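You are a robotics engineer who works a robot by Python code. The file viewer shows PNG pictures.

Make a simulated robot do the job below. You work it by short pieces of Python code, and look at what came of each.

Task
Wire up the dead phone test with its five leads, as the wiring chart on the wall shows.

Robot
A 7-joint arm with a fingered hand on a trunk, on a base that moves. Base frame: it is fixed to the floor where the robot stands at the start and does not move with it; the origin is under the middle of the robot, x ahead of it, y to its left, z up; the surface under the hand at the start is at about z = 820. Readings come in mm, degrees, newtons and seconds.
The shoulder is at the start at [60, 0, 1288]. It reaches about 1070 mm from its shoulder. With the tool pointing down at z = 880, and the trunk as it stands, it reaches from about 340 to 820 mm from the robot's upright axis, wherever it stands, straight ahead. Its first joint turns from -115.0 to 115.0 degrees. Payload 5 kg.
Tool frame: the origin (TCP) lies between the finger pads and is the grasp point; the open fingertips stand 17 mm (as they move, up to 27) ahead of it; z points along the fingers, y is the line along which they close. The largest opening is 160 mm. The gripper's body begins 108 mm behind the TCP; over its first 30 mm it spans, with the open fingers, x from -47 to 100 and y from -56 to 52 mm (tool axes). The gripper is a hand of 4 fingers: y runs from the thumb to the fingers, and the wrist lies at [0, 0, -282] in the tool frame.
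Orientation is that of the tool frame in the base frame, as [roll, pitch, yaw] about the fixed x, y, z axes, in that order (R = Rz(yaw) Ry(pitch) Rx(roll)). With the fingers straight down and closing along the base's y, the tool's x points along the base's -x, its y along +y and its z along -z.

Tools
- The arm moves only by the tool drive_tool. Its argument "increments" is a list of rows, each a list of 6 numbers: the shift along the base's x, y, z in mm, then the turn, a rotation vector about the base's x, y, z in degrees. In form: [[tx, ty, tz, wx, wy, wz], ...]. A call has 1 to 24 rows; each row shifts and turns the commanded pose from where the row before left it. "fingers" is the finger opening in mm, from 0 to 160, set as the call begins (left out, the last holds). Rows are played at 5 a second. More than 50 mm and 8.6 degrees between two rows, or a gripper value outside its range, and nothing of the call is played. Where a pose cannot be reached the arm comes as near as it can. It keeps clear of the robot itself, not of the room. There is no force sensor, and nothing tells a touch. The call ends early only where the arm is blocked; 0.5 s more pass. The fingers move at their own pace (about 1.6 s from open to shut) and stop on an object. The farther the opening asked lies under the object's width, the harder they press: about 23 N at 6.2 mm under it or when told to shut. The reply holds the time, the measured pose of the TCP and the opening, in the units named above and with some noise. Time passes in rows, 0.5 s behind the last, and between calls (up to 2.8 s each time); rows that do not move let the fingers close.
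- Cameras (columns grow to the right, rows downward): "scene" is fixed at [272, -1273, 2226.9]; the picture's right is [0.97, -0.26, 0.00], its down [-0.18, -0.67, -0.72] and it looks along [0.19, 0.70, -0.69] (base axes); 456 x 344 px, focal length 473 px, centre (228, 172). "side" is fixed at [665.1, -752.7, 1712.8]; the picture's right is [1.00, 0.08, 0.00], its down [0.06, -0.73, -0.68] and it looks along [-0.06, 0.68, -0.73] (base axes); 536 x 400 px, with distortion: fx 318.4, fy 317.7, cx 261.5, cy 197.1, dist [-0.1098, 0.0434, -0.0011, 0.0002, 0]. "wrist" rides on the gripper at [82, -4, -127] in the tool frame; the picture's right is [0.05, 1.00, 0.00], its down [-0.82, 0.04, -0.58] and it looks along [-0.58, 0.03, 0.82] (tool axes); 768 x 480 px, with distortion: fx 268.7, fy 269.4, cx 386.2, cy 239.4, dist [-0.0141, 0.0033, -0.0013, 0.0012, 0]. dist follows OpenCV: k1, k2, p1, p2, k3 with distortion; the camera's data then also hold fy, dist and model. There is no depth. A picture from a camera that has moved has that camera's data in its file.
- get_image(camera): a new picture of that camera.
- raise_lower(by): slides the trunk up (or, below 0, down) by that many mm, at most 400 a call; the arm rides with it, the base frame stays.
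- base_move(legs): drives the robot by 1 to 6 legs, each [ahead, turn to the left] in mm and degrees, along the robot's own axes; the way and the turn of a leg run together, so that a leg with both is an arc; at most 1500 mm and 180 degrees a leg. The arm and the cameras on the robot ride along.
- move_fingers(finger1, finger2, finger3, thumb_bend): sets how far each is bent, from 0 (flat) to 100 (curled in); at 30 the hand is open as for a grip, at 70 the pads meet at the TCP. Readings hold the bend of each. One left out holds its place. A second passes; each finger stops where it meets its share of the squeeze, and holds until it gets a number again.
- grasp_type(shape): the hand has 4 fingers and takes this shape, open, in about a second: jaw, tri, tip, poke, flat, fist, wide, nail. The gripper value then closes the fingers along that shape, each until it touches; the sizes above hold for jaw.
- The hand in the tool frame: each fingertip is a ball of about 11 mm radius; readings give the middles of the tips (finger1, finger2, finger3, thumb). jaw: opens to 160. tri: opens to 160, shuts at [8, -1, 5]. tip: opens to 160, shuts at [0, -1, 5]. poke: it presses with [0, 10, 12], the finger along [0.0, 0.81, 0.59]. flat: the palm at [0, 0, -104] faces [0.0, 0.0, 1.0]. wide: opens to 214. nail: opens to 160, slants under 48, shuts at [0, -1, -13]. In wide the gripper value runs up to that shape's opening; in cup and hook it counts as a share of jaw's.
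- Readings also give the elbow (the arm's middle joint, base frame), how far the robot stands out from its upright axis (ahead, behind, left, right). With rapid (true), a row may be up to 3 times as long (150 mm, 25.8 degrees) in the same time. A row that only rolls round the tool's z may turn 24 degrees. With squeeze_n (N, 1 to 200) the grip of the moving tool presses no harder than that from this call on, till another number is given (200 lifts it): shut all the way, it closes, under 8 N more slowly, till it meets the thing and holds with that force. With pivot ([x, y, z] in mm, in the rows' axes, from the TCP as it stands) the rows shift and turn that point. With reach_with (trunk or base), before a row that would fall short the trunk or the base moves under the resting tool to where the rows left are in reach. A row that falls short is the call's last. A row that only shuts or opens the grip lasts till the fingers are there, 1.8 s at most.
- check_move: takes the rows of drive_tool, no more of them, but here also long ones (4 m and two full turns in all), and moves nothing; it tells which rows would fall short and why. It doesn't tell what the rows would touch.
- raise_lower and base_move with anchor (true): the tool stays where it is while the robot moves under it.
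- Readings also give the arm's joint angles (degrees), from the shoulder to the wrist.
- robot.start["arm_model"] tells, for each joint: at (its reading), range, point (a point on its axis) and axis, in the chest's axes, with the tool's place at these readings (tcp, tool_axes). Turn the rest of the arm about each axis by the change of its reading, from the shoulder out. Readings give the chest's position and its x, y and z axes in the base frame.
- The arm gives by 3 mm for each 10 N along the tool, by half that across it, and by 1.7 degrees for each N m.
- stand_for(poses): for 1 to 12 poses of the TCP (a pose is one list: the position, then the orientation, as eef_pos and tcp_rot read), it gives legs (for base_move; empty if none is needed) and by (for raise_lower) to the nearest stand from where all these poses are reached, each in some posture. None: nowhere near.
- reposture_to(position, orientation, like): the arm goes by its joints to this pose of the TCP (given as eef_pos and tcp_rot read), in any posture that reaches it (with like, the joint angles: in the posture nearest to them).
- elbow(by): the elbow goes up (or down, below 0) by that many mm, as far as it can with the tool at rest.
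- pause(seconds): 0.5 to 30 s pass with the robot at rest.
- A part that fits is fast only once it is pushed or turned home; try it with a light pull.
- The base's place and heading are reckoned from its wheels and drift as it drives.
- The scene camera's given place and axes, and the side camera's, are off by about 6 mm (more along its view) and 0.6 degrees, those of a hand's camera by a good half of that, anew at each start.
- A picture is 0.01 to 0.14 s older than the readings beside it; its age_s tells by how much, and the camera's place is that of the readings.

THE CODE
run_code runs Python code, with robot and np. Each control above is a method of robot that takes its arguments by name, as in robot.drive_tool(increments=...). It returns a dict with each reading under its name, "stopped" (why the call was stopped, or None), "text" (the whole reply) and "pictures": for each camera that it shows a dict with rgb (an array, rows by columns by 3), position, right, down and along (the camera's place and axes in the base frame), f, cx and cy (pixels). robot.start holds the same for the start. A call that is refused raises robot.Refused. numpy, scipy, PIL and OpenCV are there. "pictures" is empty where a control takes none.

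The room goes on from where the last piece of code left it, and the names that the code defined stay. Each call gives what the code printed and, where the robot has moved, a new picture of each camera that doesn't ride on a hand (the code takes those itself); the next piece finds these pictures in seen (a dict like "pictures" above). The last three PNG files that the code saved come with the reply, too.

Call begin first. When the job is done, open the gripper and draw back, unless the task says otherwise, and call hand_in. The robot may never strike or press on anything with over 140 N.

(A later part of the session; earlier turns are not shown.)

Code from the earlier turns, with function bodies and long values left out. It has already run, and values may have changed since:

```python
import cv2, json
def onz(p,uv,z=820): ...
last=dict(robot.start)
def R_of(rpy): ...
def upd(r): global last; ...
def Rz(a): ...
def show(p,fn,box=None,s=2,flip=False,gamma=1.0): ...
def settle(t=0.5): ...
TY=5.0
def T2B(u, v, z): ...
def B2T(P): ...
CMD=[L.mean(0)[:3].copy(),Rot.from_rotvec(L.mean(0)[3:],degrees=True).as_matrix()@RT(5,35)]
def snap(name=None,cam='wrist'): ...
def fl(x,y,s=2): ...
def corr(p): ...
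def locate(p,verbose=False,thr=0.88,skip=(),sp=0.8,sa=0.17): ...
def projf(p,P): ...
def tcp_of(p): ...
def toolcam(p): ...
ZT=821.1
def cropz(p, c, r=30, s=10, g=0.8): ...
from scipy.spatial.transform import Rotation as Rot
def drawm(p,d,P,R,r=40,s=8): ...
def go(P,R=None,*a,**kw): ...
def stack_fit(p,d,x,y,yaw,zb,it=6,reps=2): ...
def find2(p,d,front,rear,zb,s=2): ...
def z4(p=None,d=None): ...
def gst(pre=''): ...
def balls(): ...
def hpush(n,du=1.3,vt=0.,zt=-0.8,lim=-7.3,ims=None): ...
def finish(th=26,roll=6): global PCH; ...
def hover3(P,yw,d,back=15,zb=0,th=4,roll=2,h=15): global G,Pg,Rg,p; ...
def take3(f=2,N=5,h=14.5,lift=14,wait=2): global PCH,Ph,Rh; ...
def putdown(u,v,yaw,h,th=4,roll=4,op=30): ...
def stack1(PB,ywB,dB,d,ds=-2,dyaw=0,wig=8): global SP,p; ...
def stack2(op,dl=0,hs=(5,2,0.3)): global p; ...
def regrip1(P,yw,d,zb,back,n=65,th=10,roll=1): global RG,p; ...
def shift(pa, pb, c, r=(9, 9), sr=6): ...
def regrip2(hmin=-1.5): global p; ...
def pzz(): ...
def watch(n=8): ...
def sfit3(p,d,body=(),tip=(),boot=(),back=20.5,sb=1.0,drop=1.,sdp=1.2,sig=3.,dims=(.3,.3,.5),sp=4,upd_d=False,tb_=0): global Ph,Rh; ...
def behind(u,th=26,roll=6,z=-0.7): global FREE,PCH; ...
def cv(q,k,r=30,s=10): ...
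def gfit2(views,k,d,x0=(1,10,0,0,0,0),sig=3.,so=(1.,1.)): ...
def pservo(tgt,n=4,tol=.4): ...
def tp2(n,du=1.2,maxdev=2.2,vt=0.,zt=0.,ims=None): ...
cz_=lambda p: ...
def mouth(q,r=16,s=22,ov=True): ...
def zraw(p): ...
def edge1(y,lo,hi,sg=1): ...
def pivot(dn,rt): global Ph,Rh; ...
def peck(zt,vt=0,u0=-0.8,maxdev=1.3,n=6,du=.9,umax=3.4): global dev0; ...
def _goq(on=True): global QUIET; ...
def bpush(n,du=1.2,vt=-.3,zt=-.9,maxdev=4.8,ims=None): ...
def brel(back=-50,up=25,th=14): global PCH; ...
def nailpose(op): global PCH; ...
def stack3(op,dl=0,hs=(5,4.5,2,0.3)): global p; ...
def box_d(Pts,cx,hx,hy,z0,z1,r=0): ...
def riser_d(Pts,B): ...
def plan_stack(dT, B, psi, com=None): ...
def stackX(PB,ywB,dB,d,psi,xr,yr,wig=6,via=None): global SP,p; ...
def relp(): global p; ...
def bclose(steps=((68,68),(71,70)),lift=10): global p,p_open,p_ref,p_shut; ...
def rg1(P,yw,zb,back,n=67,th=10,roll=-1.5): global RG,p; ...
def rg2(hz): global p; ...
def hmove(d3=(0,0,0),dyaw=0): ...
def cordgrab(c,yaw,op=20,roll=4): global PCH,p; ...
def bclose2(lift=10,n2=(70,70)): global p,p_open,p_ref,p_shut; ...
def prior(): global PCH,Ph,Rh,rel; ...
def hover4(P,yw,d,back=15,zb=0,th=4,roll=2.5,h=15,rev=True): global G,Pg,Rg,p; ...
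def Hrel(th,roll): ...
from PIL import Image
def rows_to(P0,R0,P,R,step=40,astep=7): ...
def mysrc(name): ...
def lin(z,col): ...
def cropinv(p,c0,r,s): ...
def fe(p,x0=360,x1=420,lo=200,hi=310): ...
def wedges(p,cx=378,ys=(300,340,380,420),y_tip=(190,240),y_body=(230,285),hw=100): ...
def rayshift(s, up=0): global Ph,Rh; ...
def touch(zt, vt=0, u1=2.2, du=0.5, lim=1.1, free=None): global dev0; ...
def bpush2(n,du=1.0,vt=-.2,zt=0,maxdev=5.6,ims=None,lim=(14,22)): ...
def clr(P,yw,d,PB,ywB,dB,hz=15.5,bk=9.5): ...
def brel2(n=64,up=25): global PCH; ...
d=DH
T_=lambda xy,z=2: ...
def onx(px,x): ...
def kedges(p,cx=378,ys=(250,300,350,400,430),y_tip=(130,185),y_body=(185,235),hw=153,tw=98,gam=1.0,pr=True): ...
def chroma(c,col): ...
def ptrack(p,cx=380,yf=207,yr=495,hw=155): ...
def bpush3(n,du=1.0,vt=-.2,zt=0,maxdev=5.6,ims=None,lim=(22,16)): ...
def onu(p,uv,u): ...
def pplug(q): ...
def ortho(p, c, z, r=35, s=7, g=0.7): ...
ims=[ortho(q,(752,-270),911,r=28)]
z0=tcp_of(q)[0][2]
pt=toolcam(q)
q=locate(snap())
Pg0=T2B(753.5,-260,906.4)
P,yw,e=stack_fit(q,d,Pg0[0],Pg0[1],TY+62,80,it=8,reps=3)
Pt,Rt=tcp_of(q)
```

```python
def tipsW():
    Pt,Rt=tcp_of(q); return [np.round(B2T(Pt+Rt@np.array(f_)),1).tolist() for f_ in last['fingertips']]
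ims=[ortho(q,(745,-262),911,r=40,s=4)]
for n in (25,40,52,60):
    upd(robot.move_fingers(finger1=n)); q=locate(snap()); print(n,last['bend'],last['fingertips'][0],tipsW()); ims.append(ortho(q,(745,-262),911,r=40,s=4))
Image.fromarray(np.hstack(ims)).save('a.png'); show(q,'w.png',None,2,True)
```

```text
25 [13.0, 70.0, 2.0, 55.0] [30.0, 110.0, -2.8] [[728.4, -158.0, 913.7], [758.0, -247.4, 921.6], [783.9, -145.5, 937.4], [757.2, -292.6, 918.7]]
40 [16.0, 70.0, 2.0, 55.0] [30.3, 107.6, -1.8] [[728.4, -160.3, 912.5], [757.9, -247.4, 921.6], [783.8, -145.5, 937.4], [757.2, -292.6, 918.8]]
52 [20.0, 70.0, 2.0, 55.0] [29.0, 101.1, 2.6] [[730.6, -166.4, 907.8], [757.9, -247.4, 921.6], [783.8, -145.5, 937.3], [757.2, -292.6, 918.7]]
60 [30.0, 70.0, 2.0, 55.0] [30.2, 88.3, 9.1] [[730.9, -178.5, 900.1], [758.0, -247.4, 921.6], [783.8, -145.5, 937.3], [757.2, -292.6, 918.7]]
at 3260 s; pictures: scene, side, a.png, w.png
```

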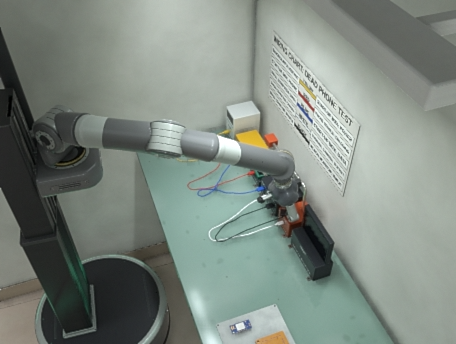

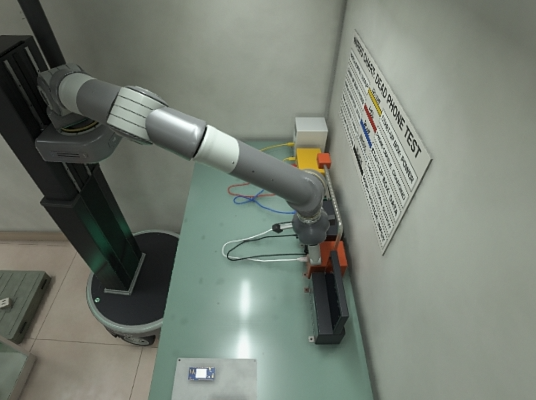

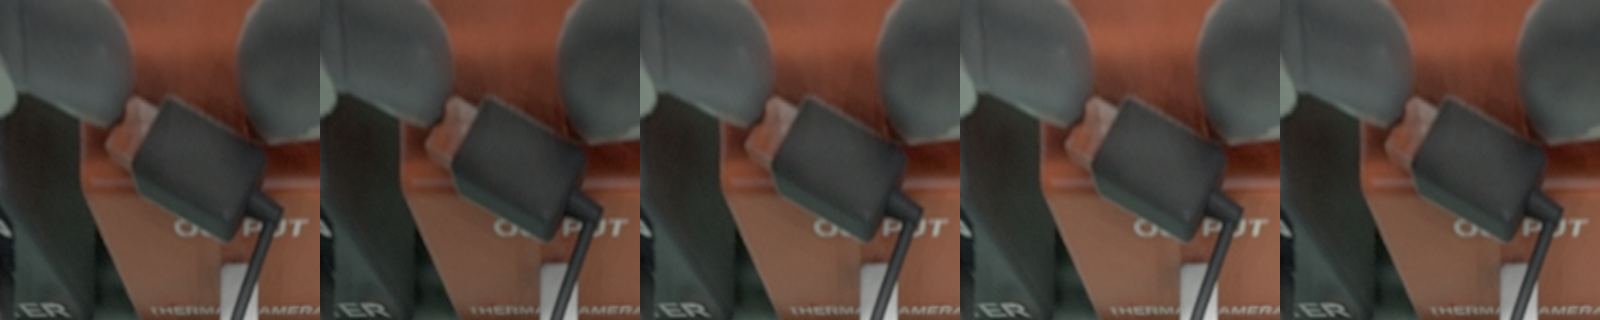

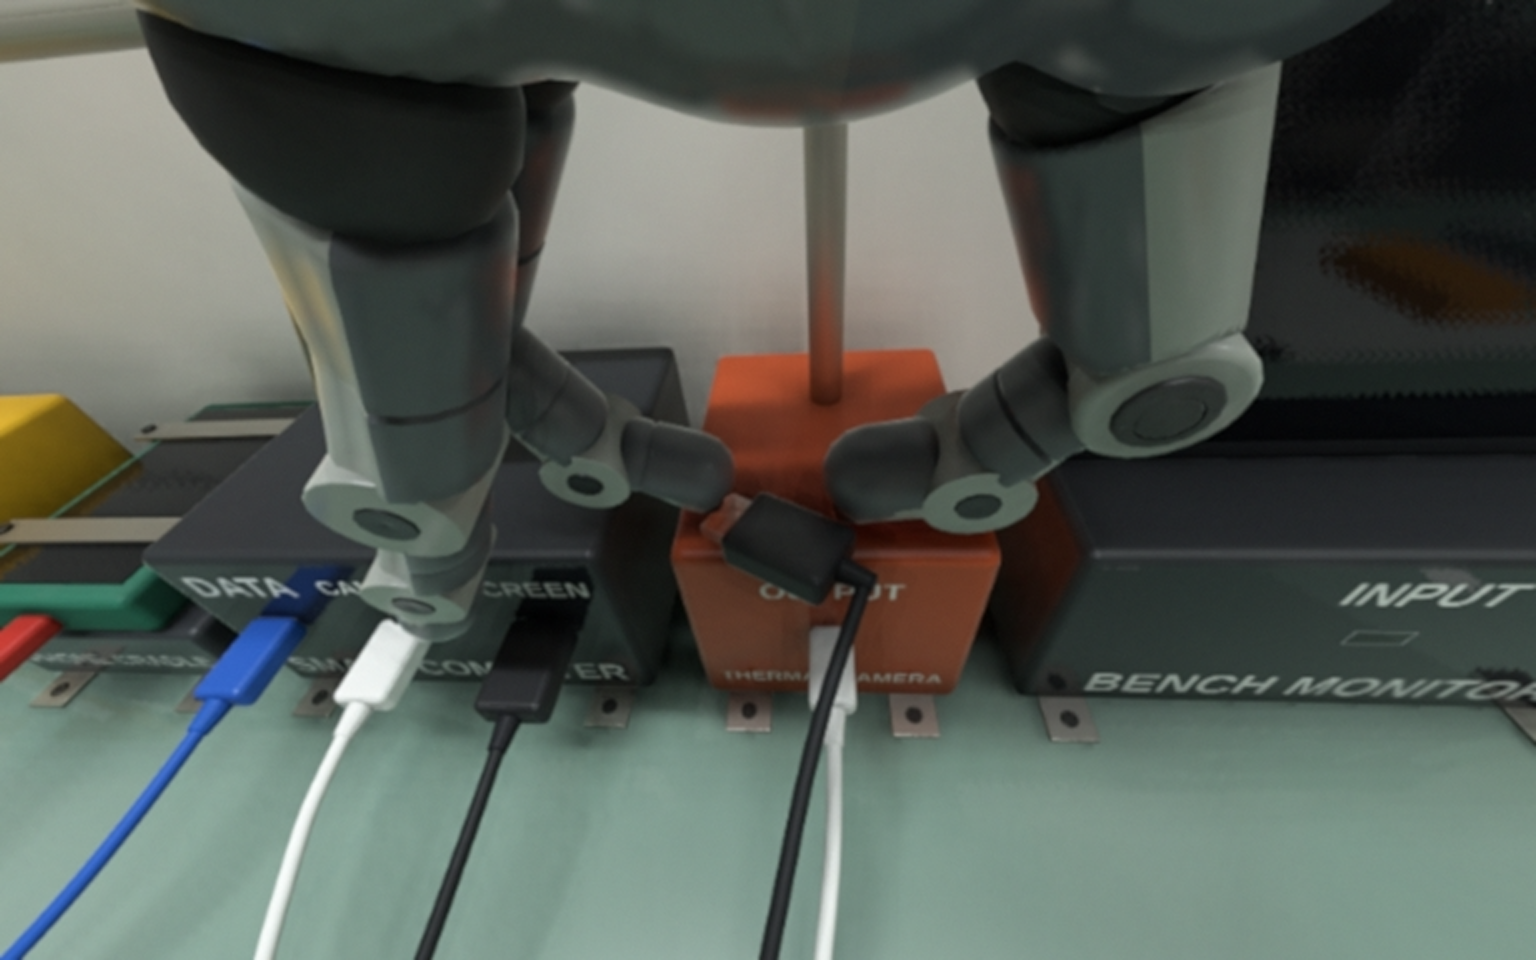

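```python
ims=[]
for i in range(10):
    upd(robot.move_fingers(finger1=63)); q=locate(snap()); print(last['bend'],last['fingertips'][0],tipsW()[:2]); ims.append(ortho(q,(745,-262),911,r=40,s=4))
    if last['bend'][0]>=61: break
Image.fromarray(np.hstack(ims[-5:])).save('a.png'); show(q,'w.png',None,2,True)
```

```text
[36.0, 70.0, 2.0, 92.0] [30.5, 75.5, 14.1] [[731.8, -190.8, 894.0], [757.9, -247.4, 921.6]]
[43.0, 70.0, 2.0, 50.0] [30.6, 61.3, 15.9] [[732.3, -204.8, 891.0], [757.9, -247.4, 921.6]]
[47.0, 70.0, 2.0, 50.0] [30.0, 52.3, 15.4] [[733.0, -213.8, 890.8], [758.0, -247.5, 921.6]]
[50.0, 70.0, 2.0, 50.0] [30.0, 48.1, 15.5] [[733.1, -218.0, 890.3], [758.0, -247.4, 921.6]]
[51.0, 70.0, 2.0, 50.0] [29.9, 45.5, 14.8] [[733.1, -220.7, 890.8], [758.0, -247.5, 921.6]]
[52.0, 70.0, 2.0, 50.0] [30.7, 44.0, 15.3] [[732.4, -222.1, 890.0], [757.9, -247.4, 921.6]]
[52.0, 70.0, 2.0, 50.0] [29.6, 42.7, 15.5] [[733.5, -223.3, 889.9], [757.9, -247.4, 921.6]]
[52.0, 70.0, 2.0, 50.0] [29.6, 42.7, 15.5] [[733.6, -223.4, 889.9], [758.0, -247.5, 921.6]]
[52.0, 70.0, 2.0, 50.0] [29.6, 42.7, 15.5] [[733.5, -223.4, 889.9], [758.0, -247.5, 921.6]]
[52.0, 70.0, 2.0, 50.0] [29.6, 42.7, 15.5] [[733.5, -223.3, 889.9], [758.0, -247.4, 921.6]]
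at 3270 s; pictures: scene, side, a.png, w.png
```

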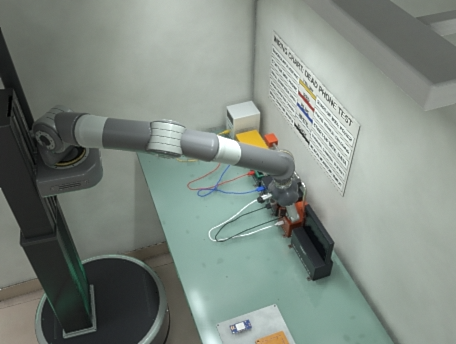

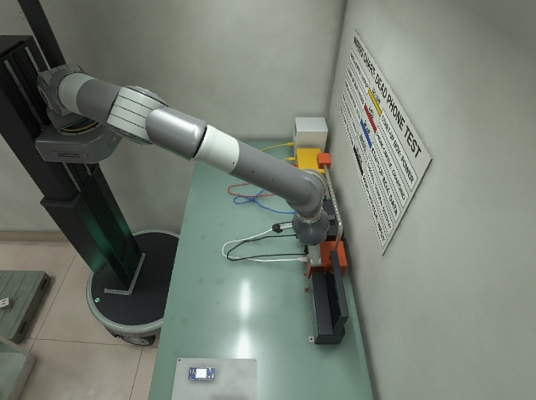

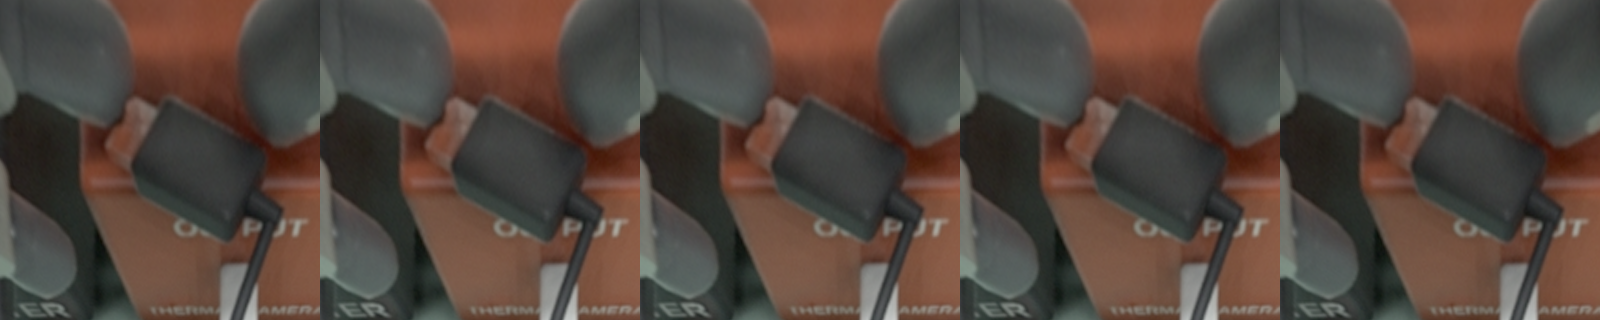

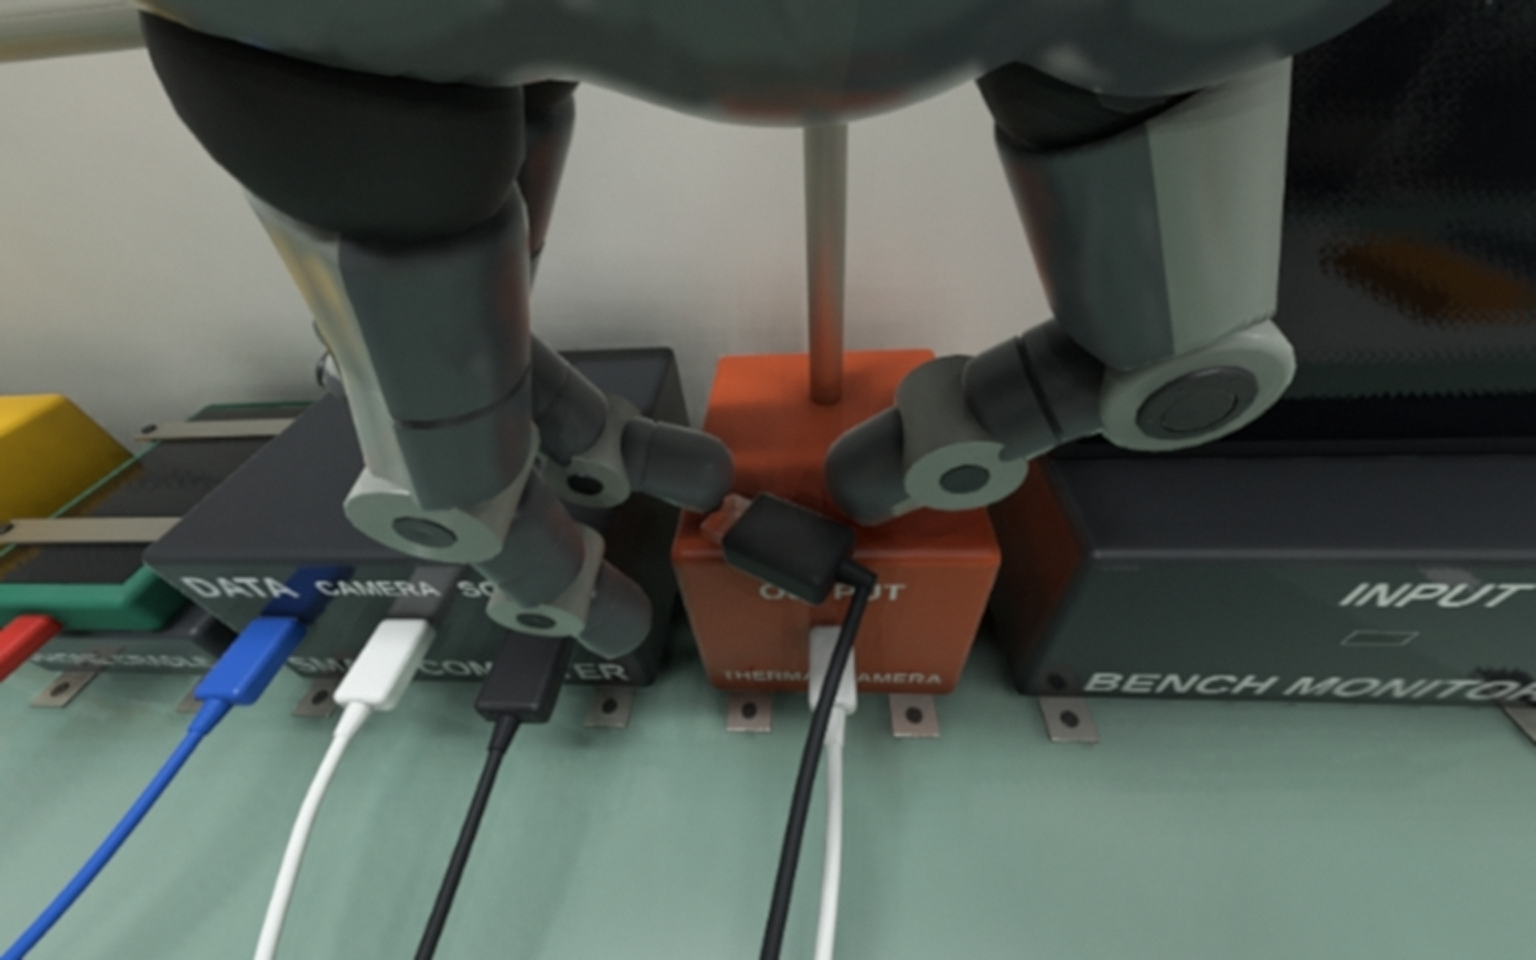

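```python
ims=[]
for i,n in enumerate((68,68,68,72,72)):
    upd(robot.move_fingers(finger1=n)); q=locate(snap()); print(n,last['bend'],last['fingertips'][0],tipsW()); ims.append(ortho(q,(745,-262),911,r=40,s=4))
    if last['fingertips'][0][1]<22: break
Image.fromarray(np.hstack(ims[-5:])).save('a.png'); show(q,'w.png',None,2,True); print(last['text'])
```

```text
68 [58.0, 70.0, 2.0, 50.0] [30.6, 30.7, 13.7] [[732.4, -235.5, 890.4], [758.0, -247.4, 921.6], [783.9, -145.5, 937.3], [756.9, -292.5, 918.2]]
68 [63.0, 70.0, 2.0, 50.0] [30.1, 22.1, 9.7] [[732.2, -244.4, 893.6], [758.0, -247.5, 921.6], [783.8, -145.5, 937.4], [756.8, -292.6, 918.2]]
68 [67.0, 70.0, 2.0, 50.0] [30.2, 17.1, 7.6] [[731.8, -249.6, 895.2], [758.0, -247.4, 921.6], [783.9, -145.5, 937.3], [756.8, -292.5, 918.2]]
t: 3273.5
eef_pos: [781.5, -200.2, 906.1]
tcp_rot: [174.7, 11.4, -175.2]
width: 40.1
shape: fingers
bend: [67.0, 70.0, 2.0, 50.0]
fingertips: [[30.2, 17.1, 7.6], [-0.7, 21.2, -12.8], [-29.0, 123.7, -13.7], [1.0, -24.0, -13.8]]
joint angles: [39.2, 76.1, 42.3, 60.2, -56.8, 56.7, -111.5]
elbow: [371.4, -221.5, 1356.0]
trunk travel left (down, up): [-902.0, 88.0]
robot x, y, heading: [-1.2, 4.1, 0.0]
stands out: [808.0, 302.0, 345.0, 345.0]
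chest position: [0.1, 0.1, 1292.6]
chest axes: [[1.0, 0.0, -0.0001], [0.0, 1.0, 0.0001], [0.0001, -0.0001, 1.0]]
at 3274 s; pictures: scene, side, a.png, w.png
```

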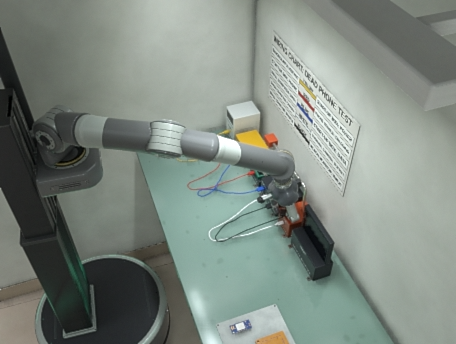

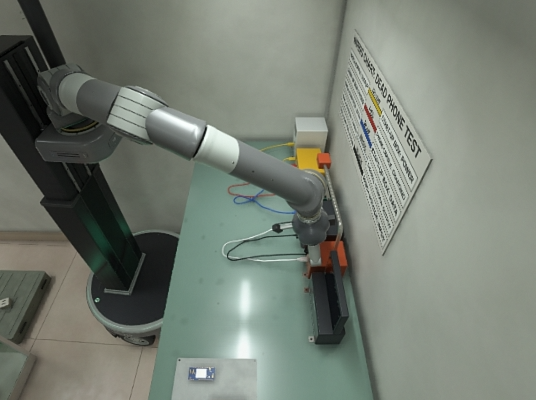

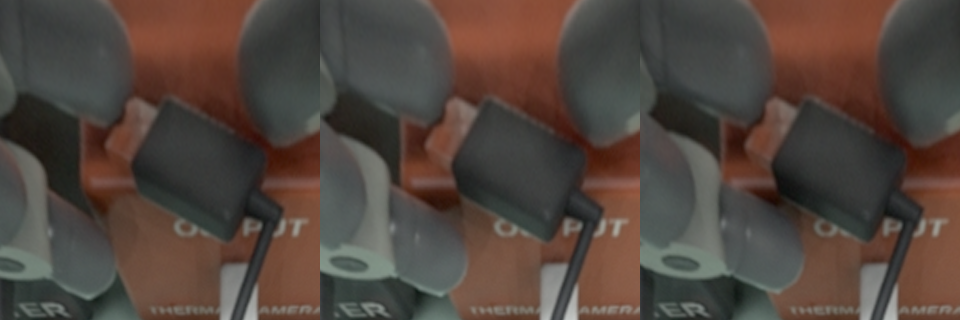

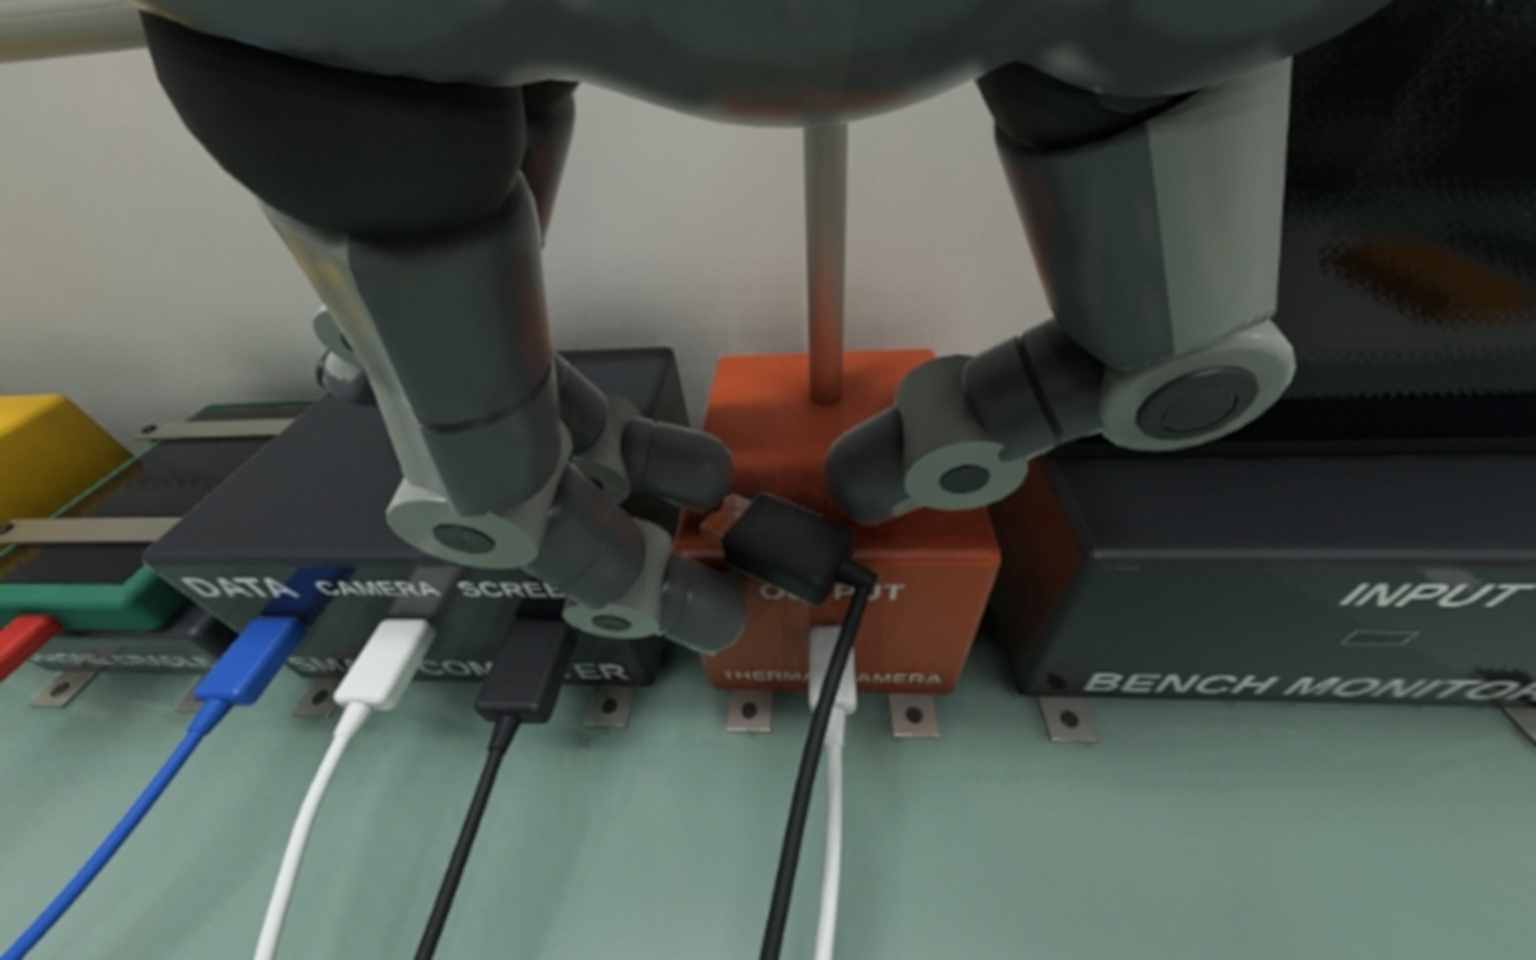

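```python
ims=[]
for i,n in enumerate((71,73,75,75)):
    upd(robot.move_fingers(finger1=n)); q=locate(snap()); print(n,last['bend'],last['fingertips'][0],tipsW()); ims.append(ortho(q,(745,-268),911,r=36,s=5))
Image.fromarray(np.hstack(ims[-5:])).save('a.png'); show(q,'w.png',(230,100,530,300),5,True)
```

```text
71 [71.0, 70.0, 2.0, 50.0] [29.8, 7.3, 4.9] [[731.8, -259.5, 896.9], [758.0, -247.4, 921.5], [783.9, -145.4, 937.3], [756.8, -292.5, 918.1]]
73 [72.0, 70.0, 2.0, 50.0] [30.0, 5.2, 3.6] [[731.4, -261.8, 898.0], [758.0, -247.4, 921.5], [783.9, -145.5, 937.3], [757.1, -293.6, 918.3]]
75 [73.0, 70.0, 2.0, 50.0] [30.1, 3.9, 2.1] [[731.0, -263.2, 899.3], [758.0, -247.4, 921.5], [783.9, -145.5, 937.3], [757.1, -293.6, 918.2]]
75 [73.0, 70.0, 2.0, 50.0] [30.1, 3.9, 2.1] [[731.0, -263.2, 899.3], [758.0, -247.4, 921.5], [783.9, -145.5, 937.3], [757.1, -293.6, 918.2]]
at 3277 s; pictures: scene, side, a.png, w.png
```

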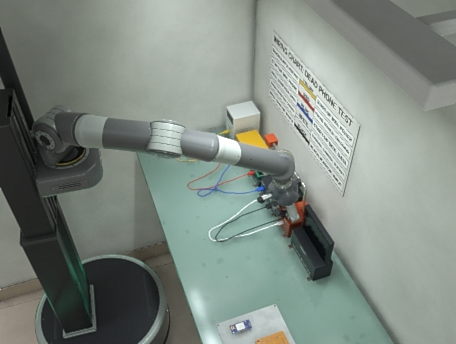

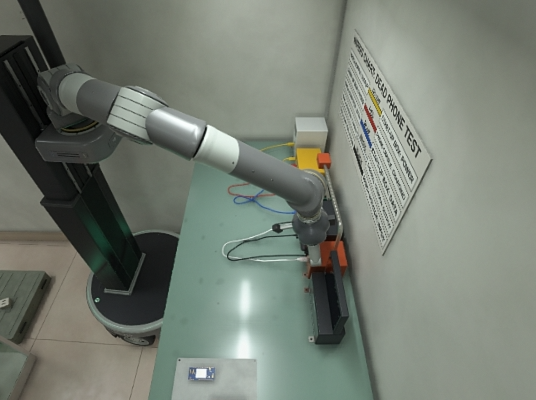

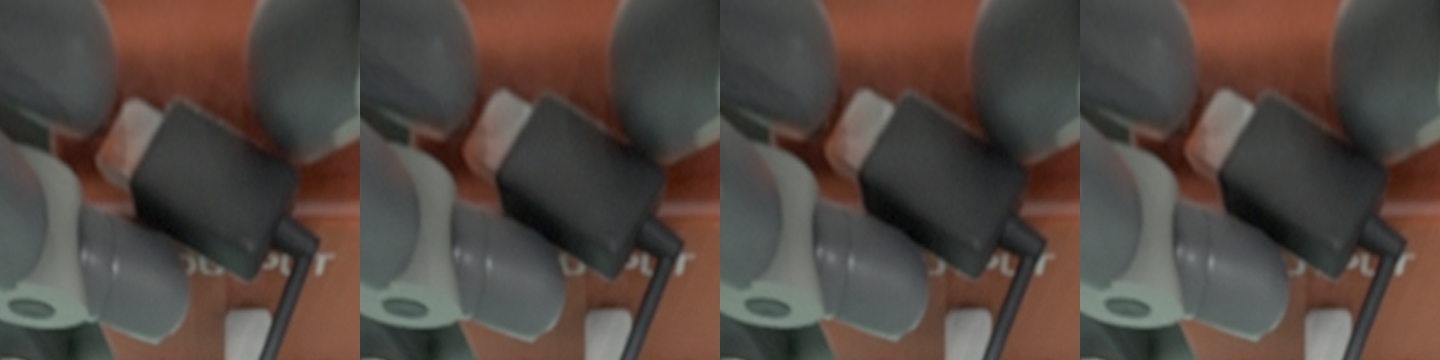

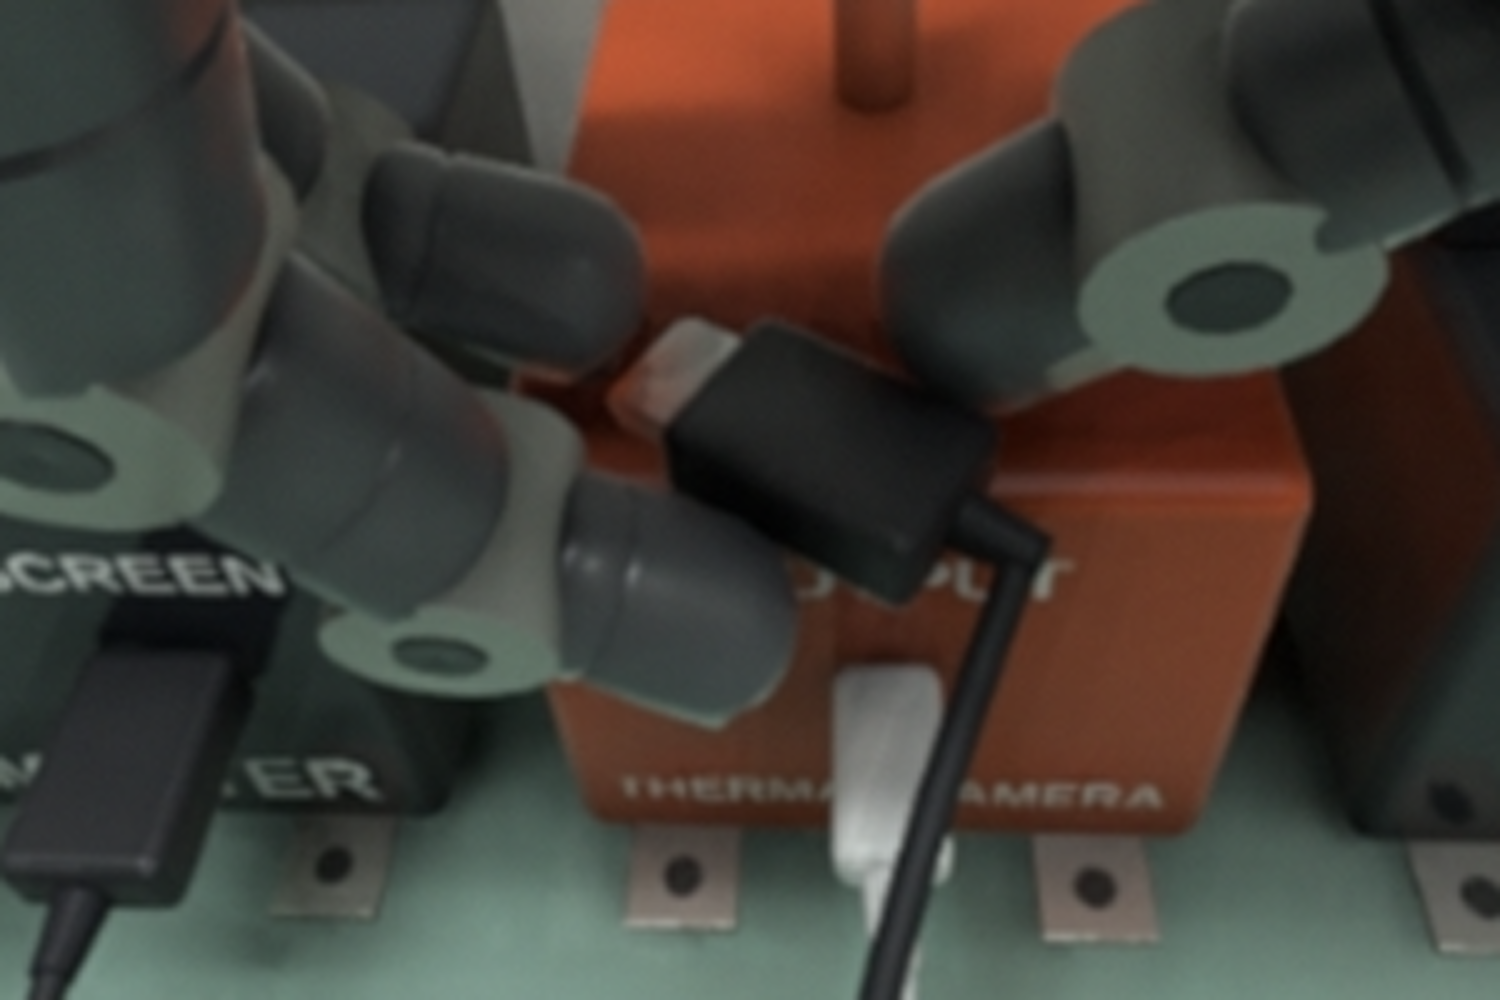

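```python
ZC=np.array([372,207]); ims=[z4(q)]
upd(robot.move_fingers(finger1=78)); upd(robot.pause(seconds=1)); q=locate(snap()); print(last['bend'],tipsW()); ims.append(z4(q))
Image.fromarray(np.hstack(ims)).save('a.png')
```

```text
[73.0, 70.0, 2.0, 50.0] [[731.0, -263.2, 899.3], [758.0, -247.4, 921.5], [783.9, -145.5, 937.3], [757.1, -293.6, 918.2]]
at 3279 s; pictures: scene, side, a.png
```

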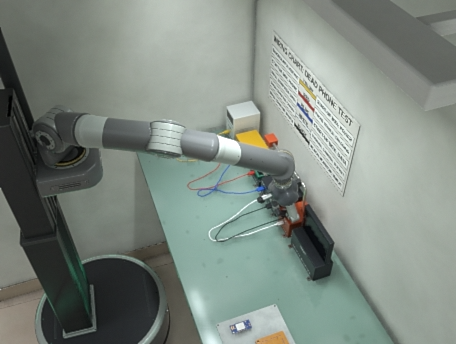

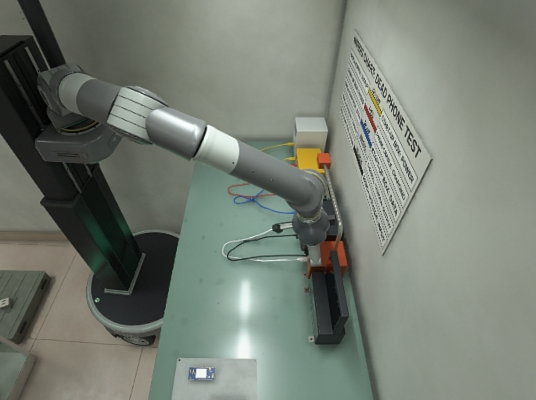

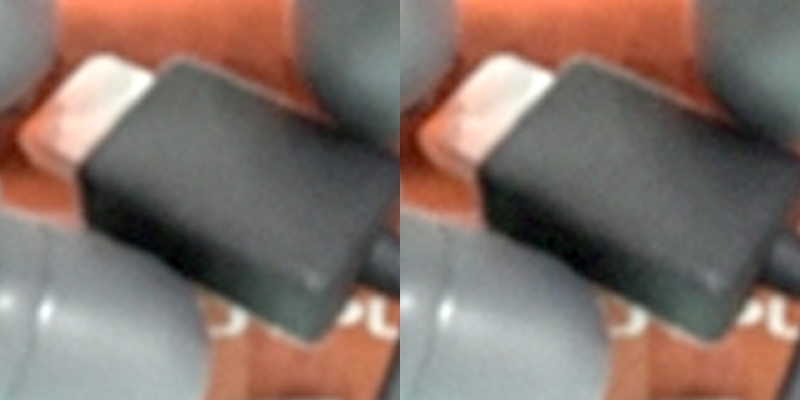

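```python
ZC=np.array([366,207]); ims=[z4(q)]
for dz in (2,3):
    go(CMD[0]+T2B(0,0,dz),CMD[1],step=.7); settle(2); q=locate(snap()); print(last['bend'],tipsW()); ims.append(z4(q))
Image.fromarray(np.hstack(ims)).save('a.png')
```

```text
[73.0, 70.0, 2.0, 50.0] [[731.3, -263.5, 901.4], [758.3, -247.6, 923.7], [784.1, -145.7, 939.5], [757.4, -293.9, 920.4]]
[73.0, 70.0, 2.0, 50.0] [[730.6, -264.0, 904.6], [757.6, -248.2, 926.8], [783.4, -146.3, 942.5], [756.7, -294.4, 923.5]]
at 3286 s; pictures: scene, side, a.png
```

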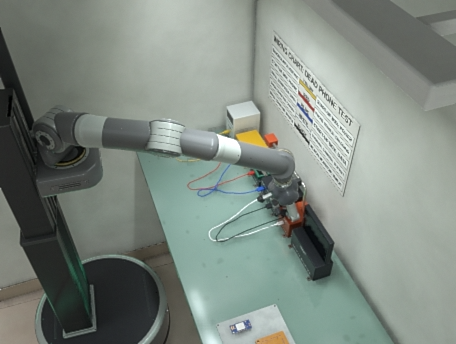

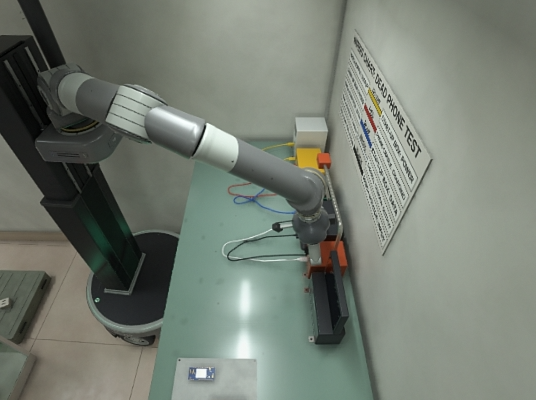

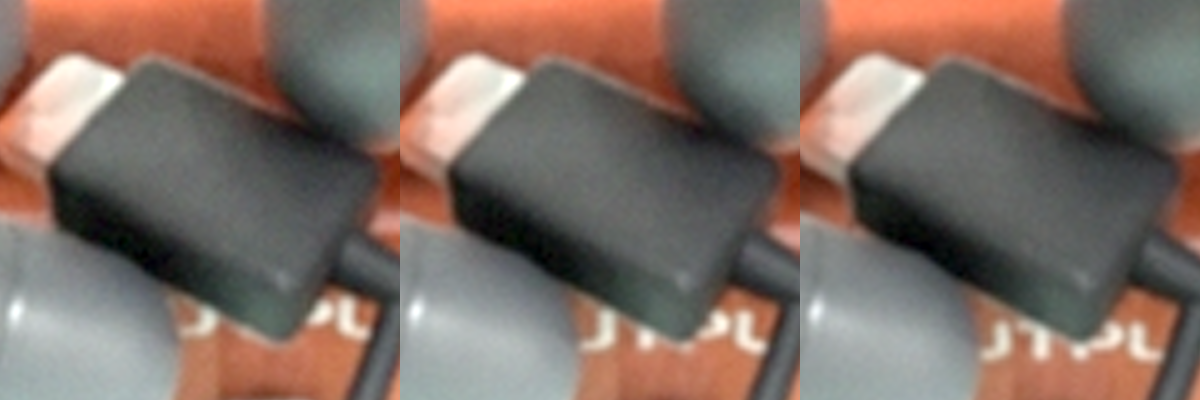

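```python
g0=T2B(755,-263,906.4)
P,yw,e=stack_fit(q,d,g0[0],g0[1],TY+58,85.3,it=8,reps=3); print(np.round(B2T(P),1),yw-TY,e)
Pt,Rt=tcp_of(q); Rh=Rt.T@Rz(yw); Ph=Rt.T@(P-Pt)
f_=np.array(last['fingertips']); CC=(f_[0]+f_[3])/2
R0_=CMD[1].copy(); ax=R0_@Rh[:,0]
def Rgoal(dy,lev): return Rz(dy)@Rot.from_rotvec(np.radians(lev)*ax).as_matrix()@R0_
def goC(uvz,R,**kw): go(T2B(*uvz)-R@CC,R,**kw)
c0=np.array(B2T(CMD[0]+CMD[1]@CC)); print(c0)
Rf=Rgoal(-50,24); print('tips rel',[np.round(B2T(Rf@(t-CC))).tolist() for t in f_])
ims=[z4(q)]
goC(c0+[-10,0,6],R0_,step=2); goC((670,-300,915),R0_,step=5); settle(); q=locate(snap()); ims.append(z4(q))
goC((610,-370,880),Rgoal(-25,12),step=6,astep=2); settle(); q=locate(snap()); ims.append(z4(q))
goC((580,-385,856),Rf,step=4,astep=2); settle(); q=corr(snap()); ims.append(z4(q)); print(last['bend'],tipsW())
Image.fromarray(np.hstack(ims)).save('a.png'); show(q,'w.png',None,2,True)
```

```text
[ 754.7 -264.9  911.7] 57.221022783368355 5.579302592171361
[ 741.52 -280.31  911.4 ]
tips rel [[3.0, 22.0, -1.0], [33.0, 4.0, 14.0], [130.0, 40.0, 41.0], [-3.0, -22.0, 1.0]]
[73.0, 70.0, 2.0, 50.0] [[585.8, -361.8, 858.3], [616.2, -380.1, 873.0], [712.0, -343.5, 901.1], [579.8, -405.7, 860.0]]
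at 3299 s; pictures: scene, side, a.png, w.png
```

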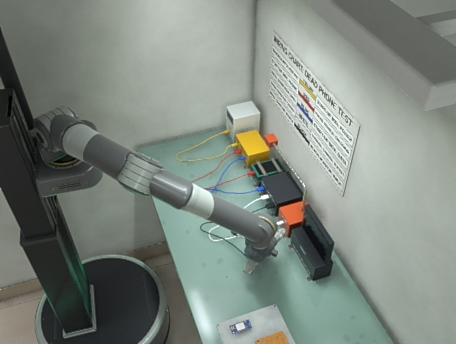

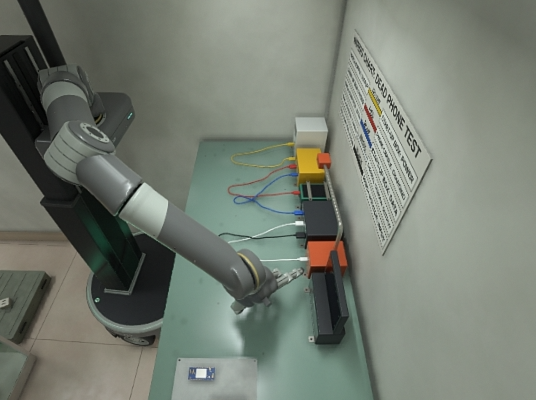

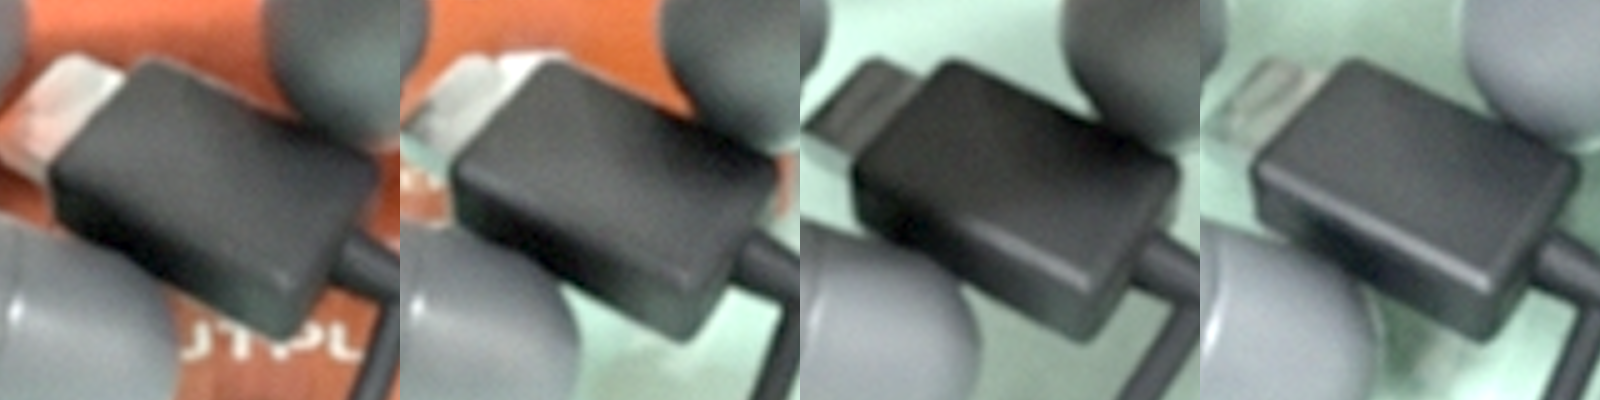

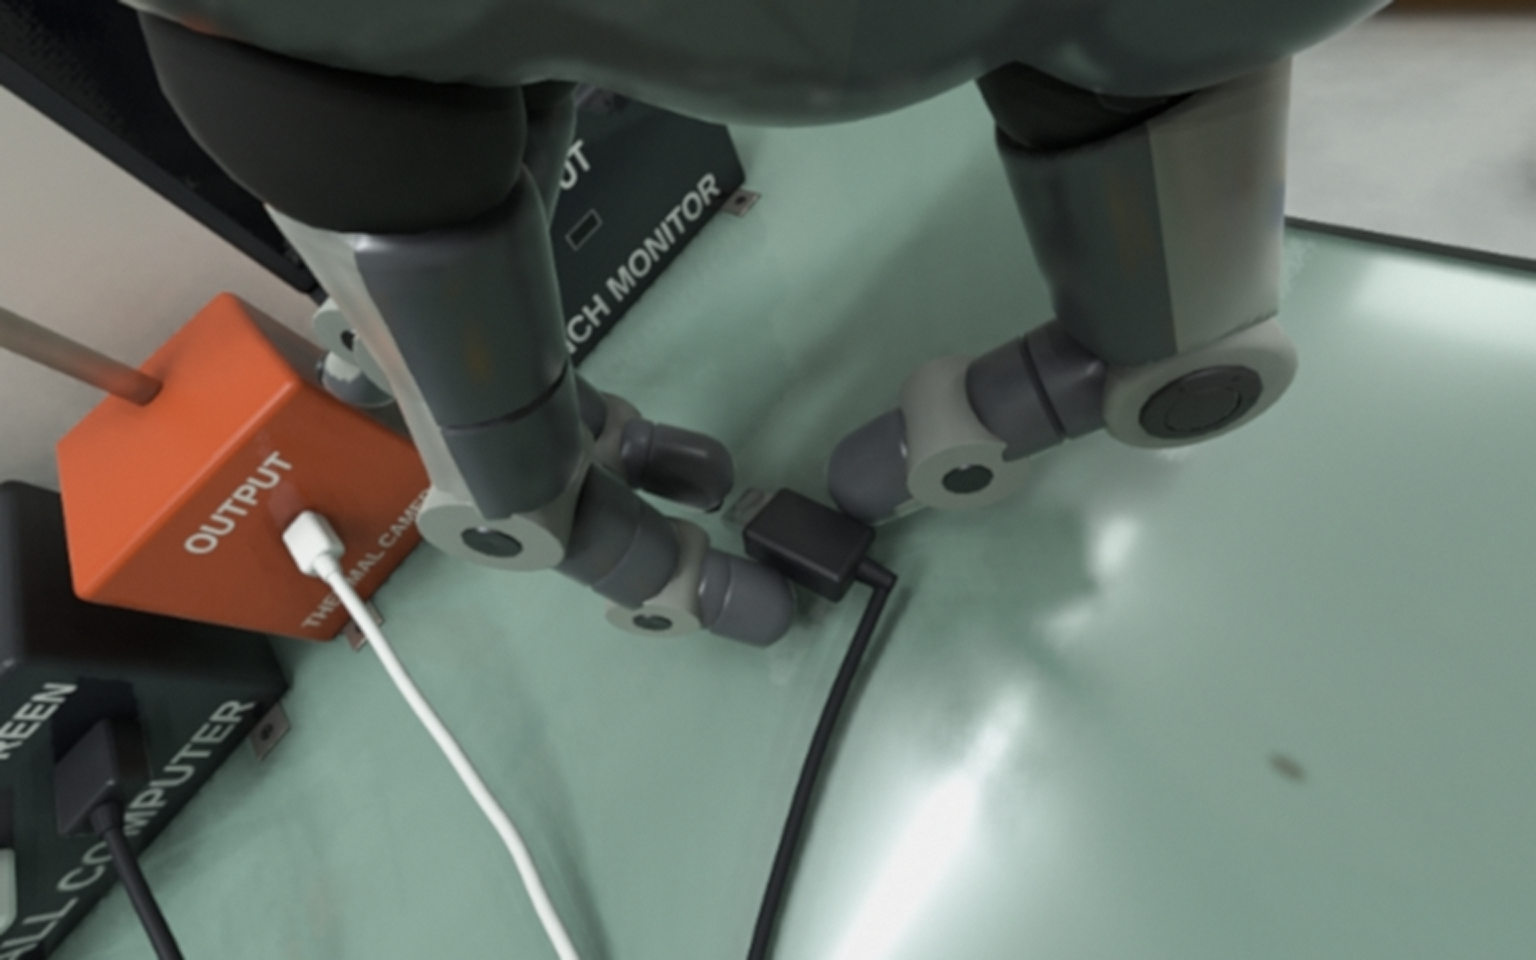

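```python
def lowz():
    P_=np.array(last['eef_pos']); R_=R_of(last['tcp_rot']); return min((P_+R_@np.array(f))[2] for f in last['fingertips'])-ZT
go(CMD[0]-[0,0,lowz()-19],CMD[1],step=3); settle()
for i in range(4):
    z=np.mean([(settle(),lowz())[1] for j in range(2)]); print(z)
    if z<14.3: break
    go(CMD[0]-[0,0,min(z-13.7,3)],CMD[1],step=1)
q=corr(snap()); ims=[z4(q)]
for n in (71,69,67):
    upd(robot.move_fingers(finger1=n)); q=corr(snap()); ims.append(z4(q)); print(last['bend'],lowz())
Image.fromarray(np.hstack(ims)).save('a.png'); show(q,'w.png',None,2,True)
```

```text
19.271069463219078
17.021069463219078
12.371069463219044
[71.0, 70.0, 2.0, 50.0] 11.07750185094767
[69.0, 70.0, 2.0, 50.0] 11.254266336757041
[67.0, 70.0, 2.0, 50.0] 12.287155411962999
at 3308 s; pictures: scene, side, a.png, w.png
```

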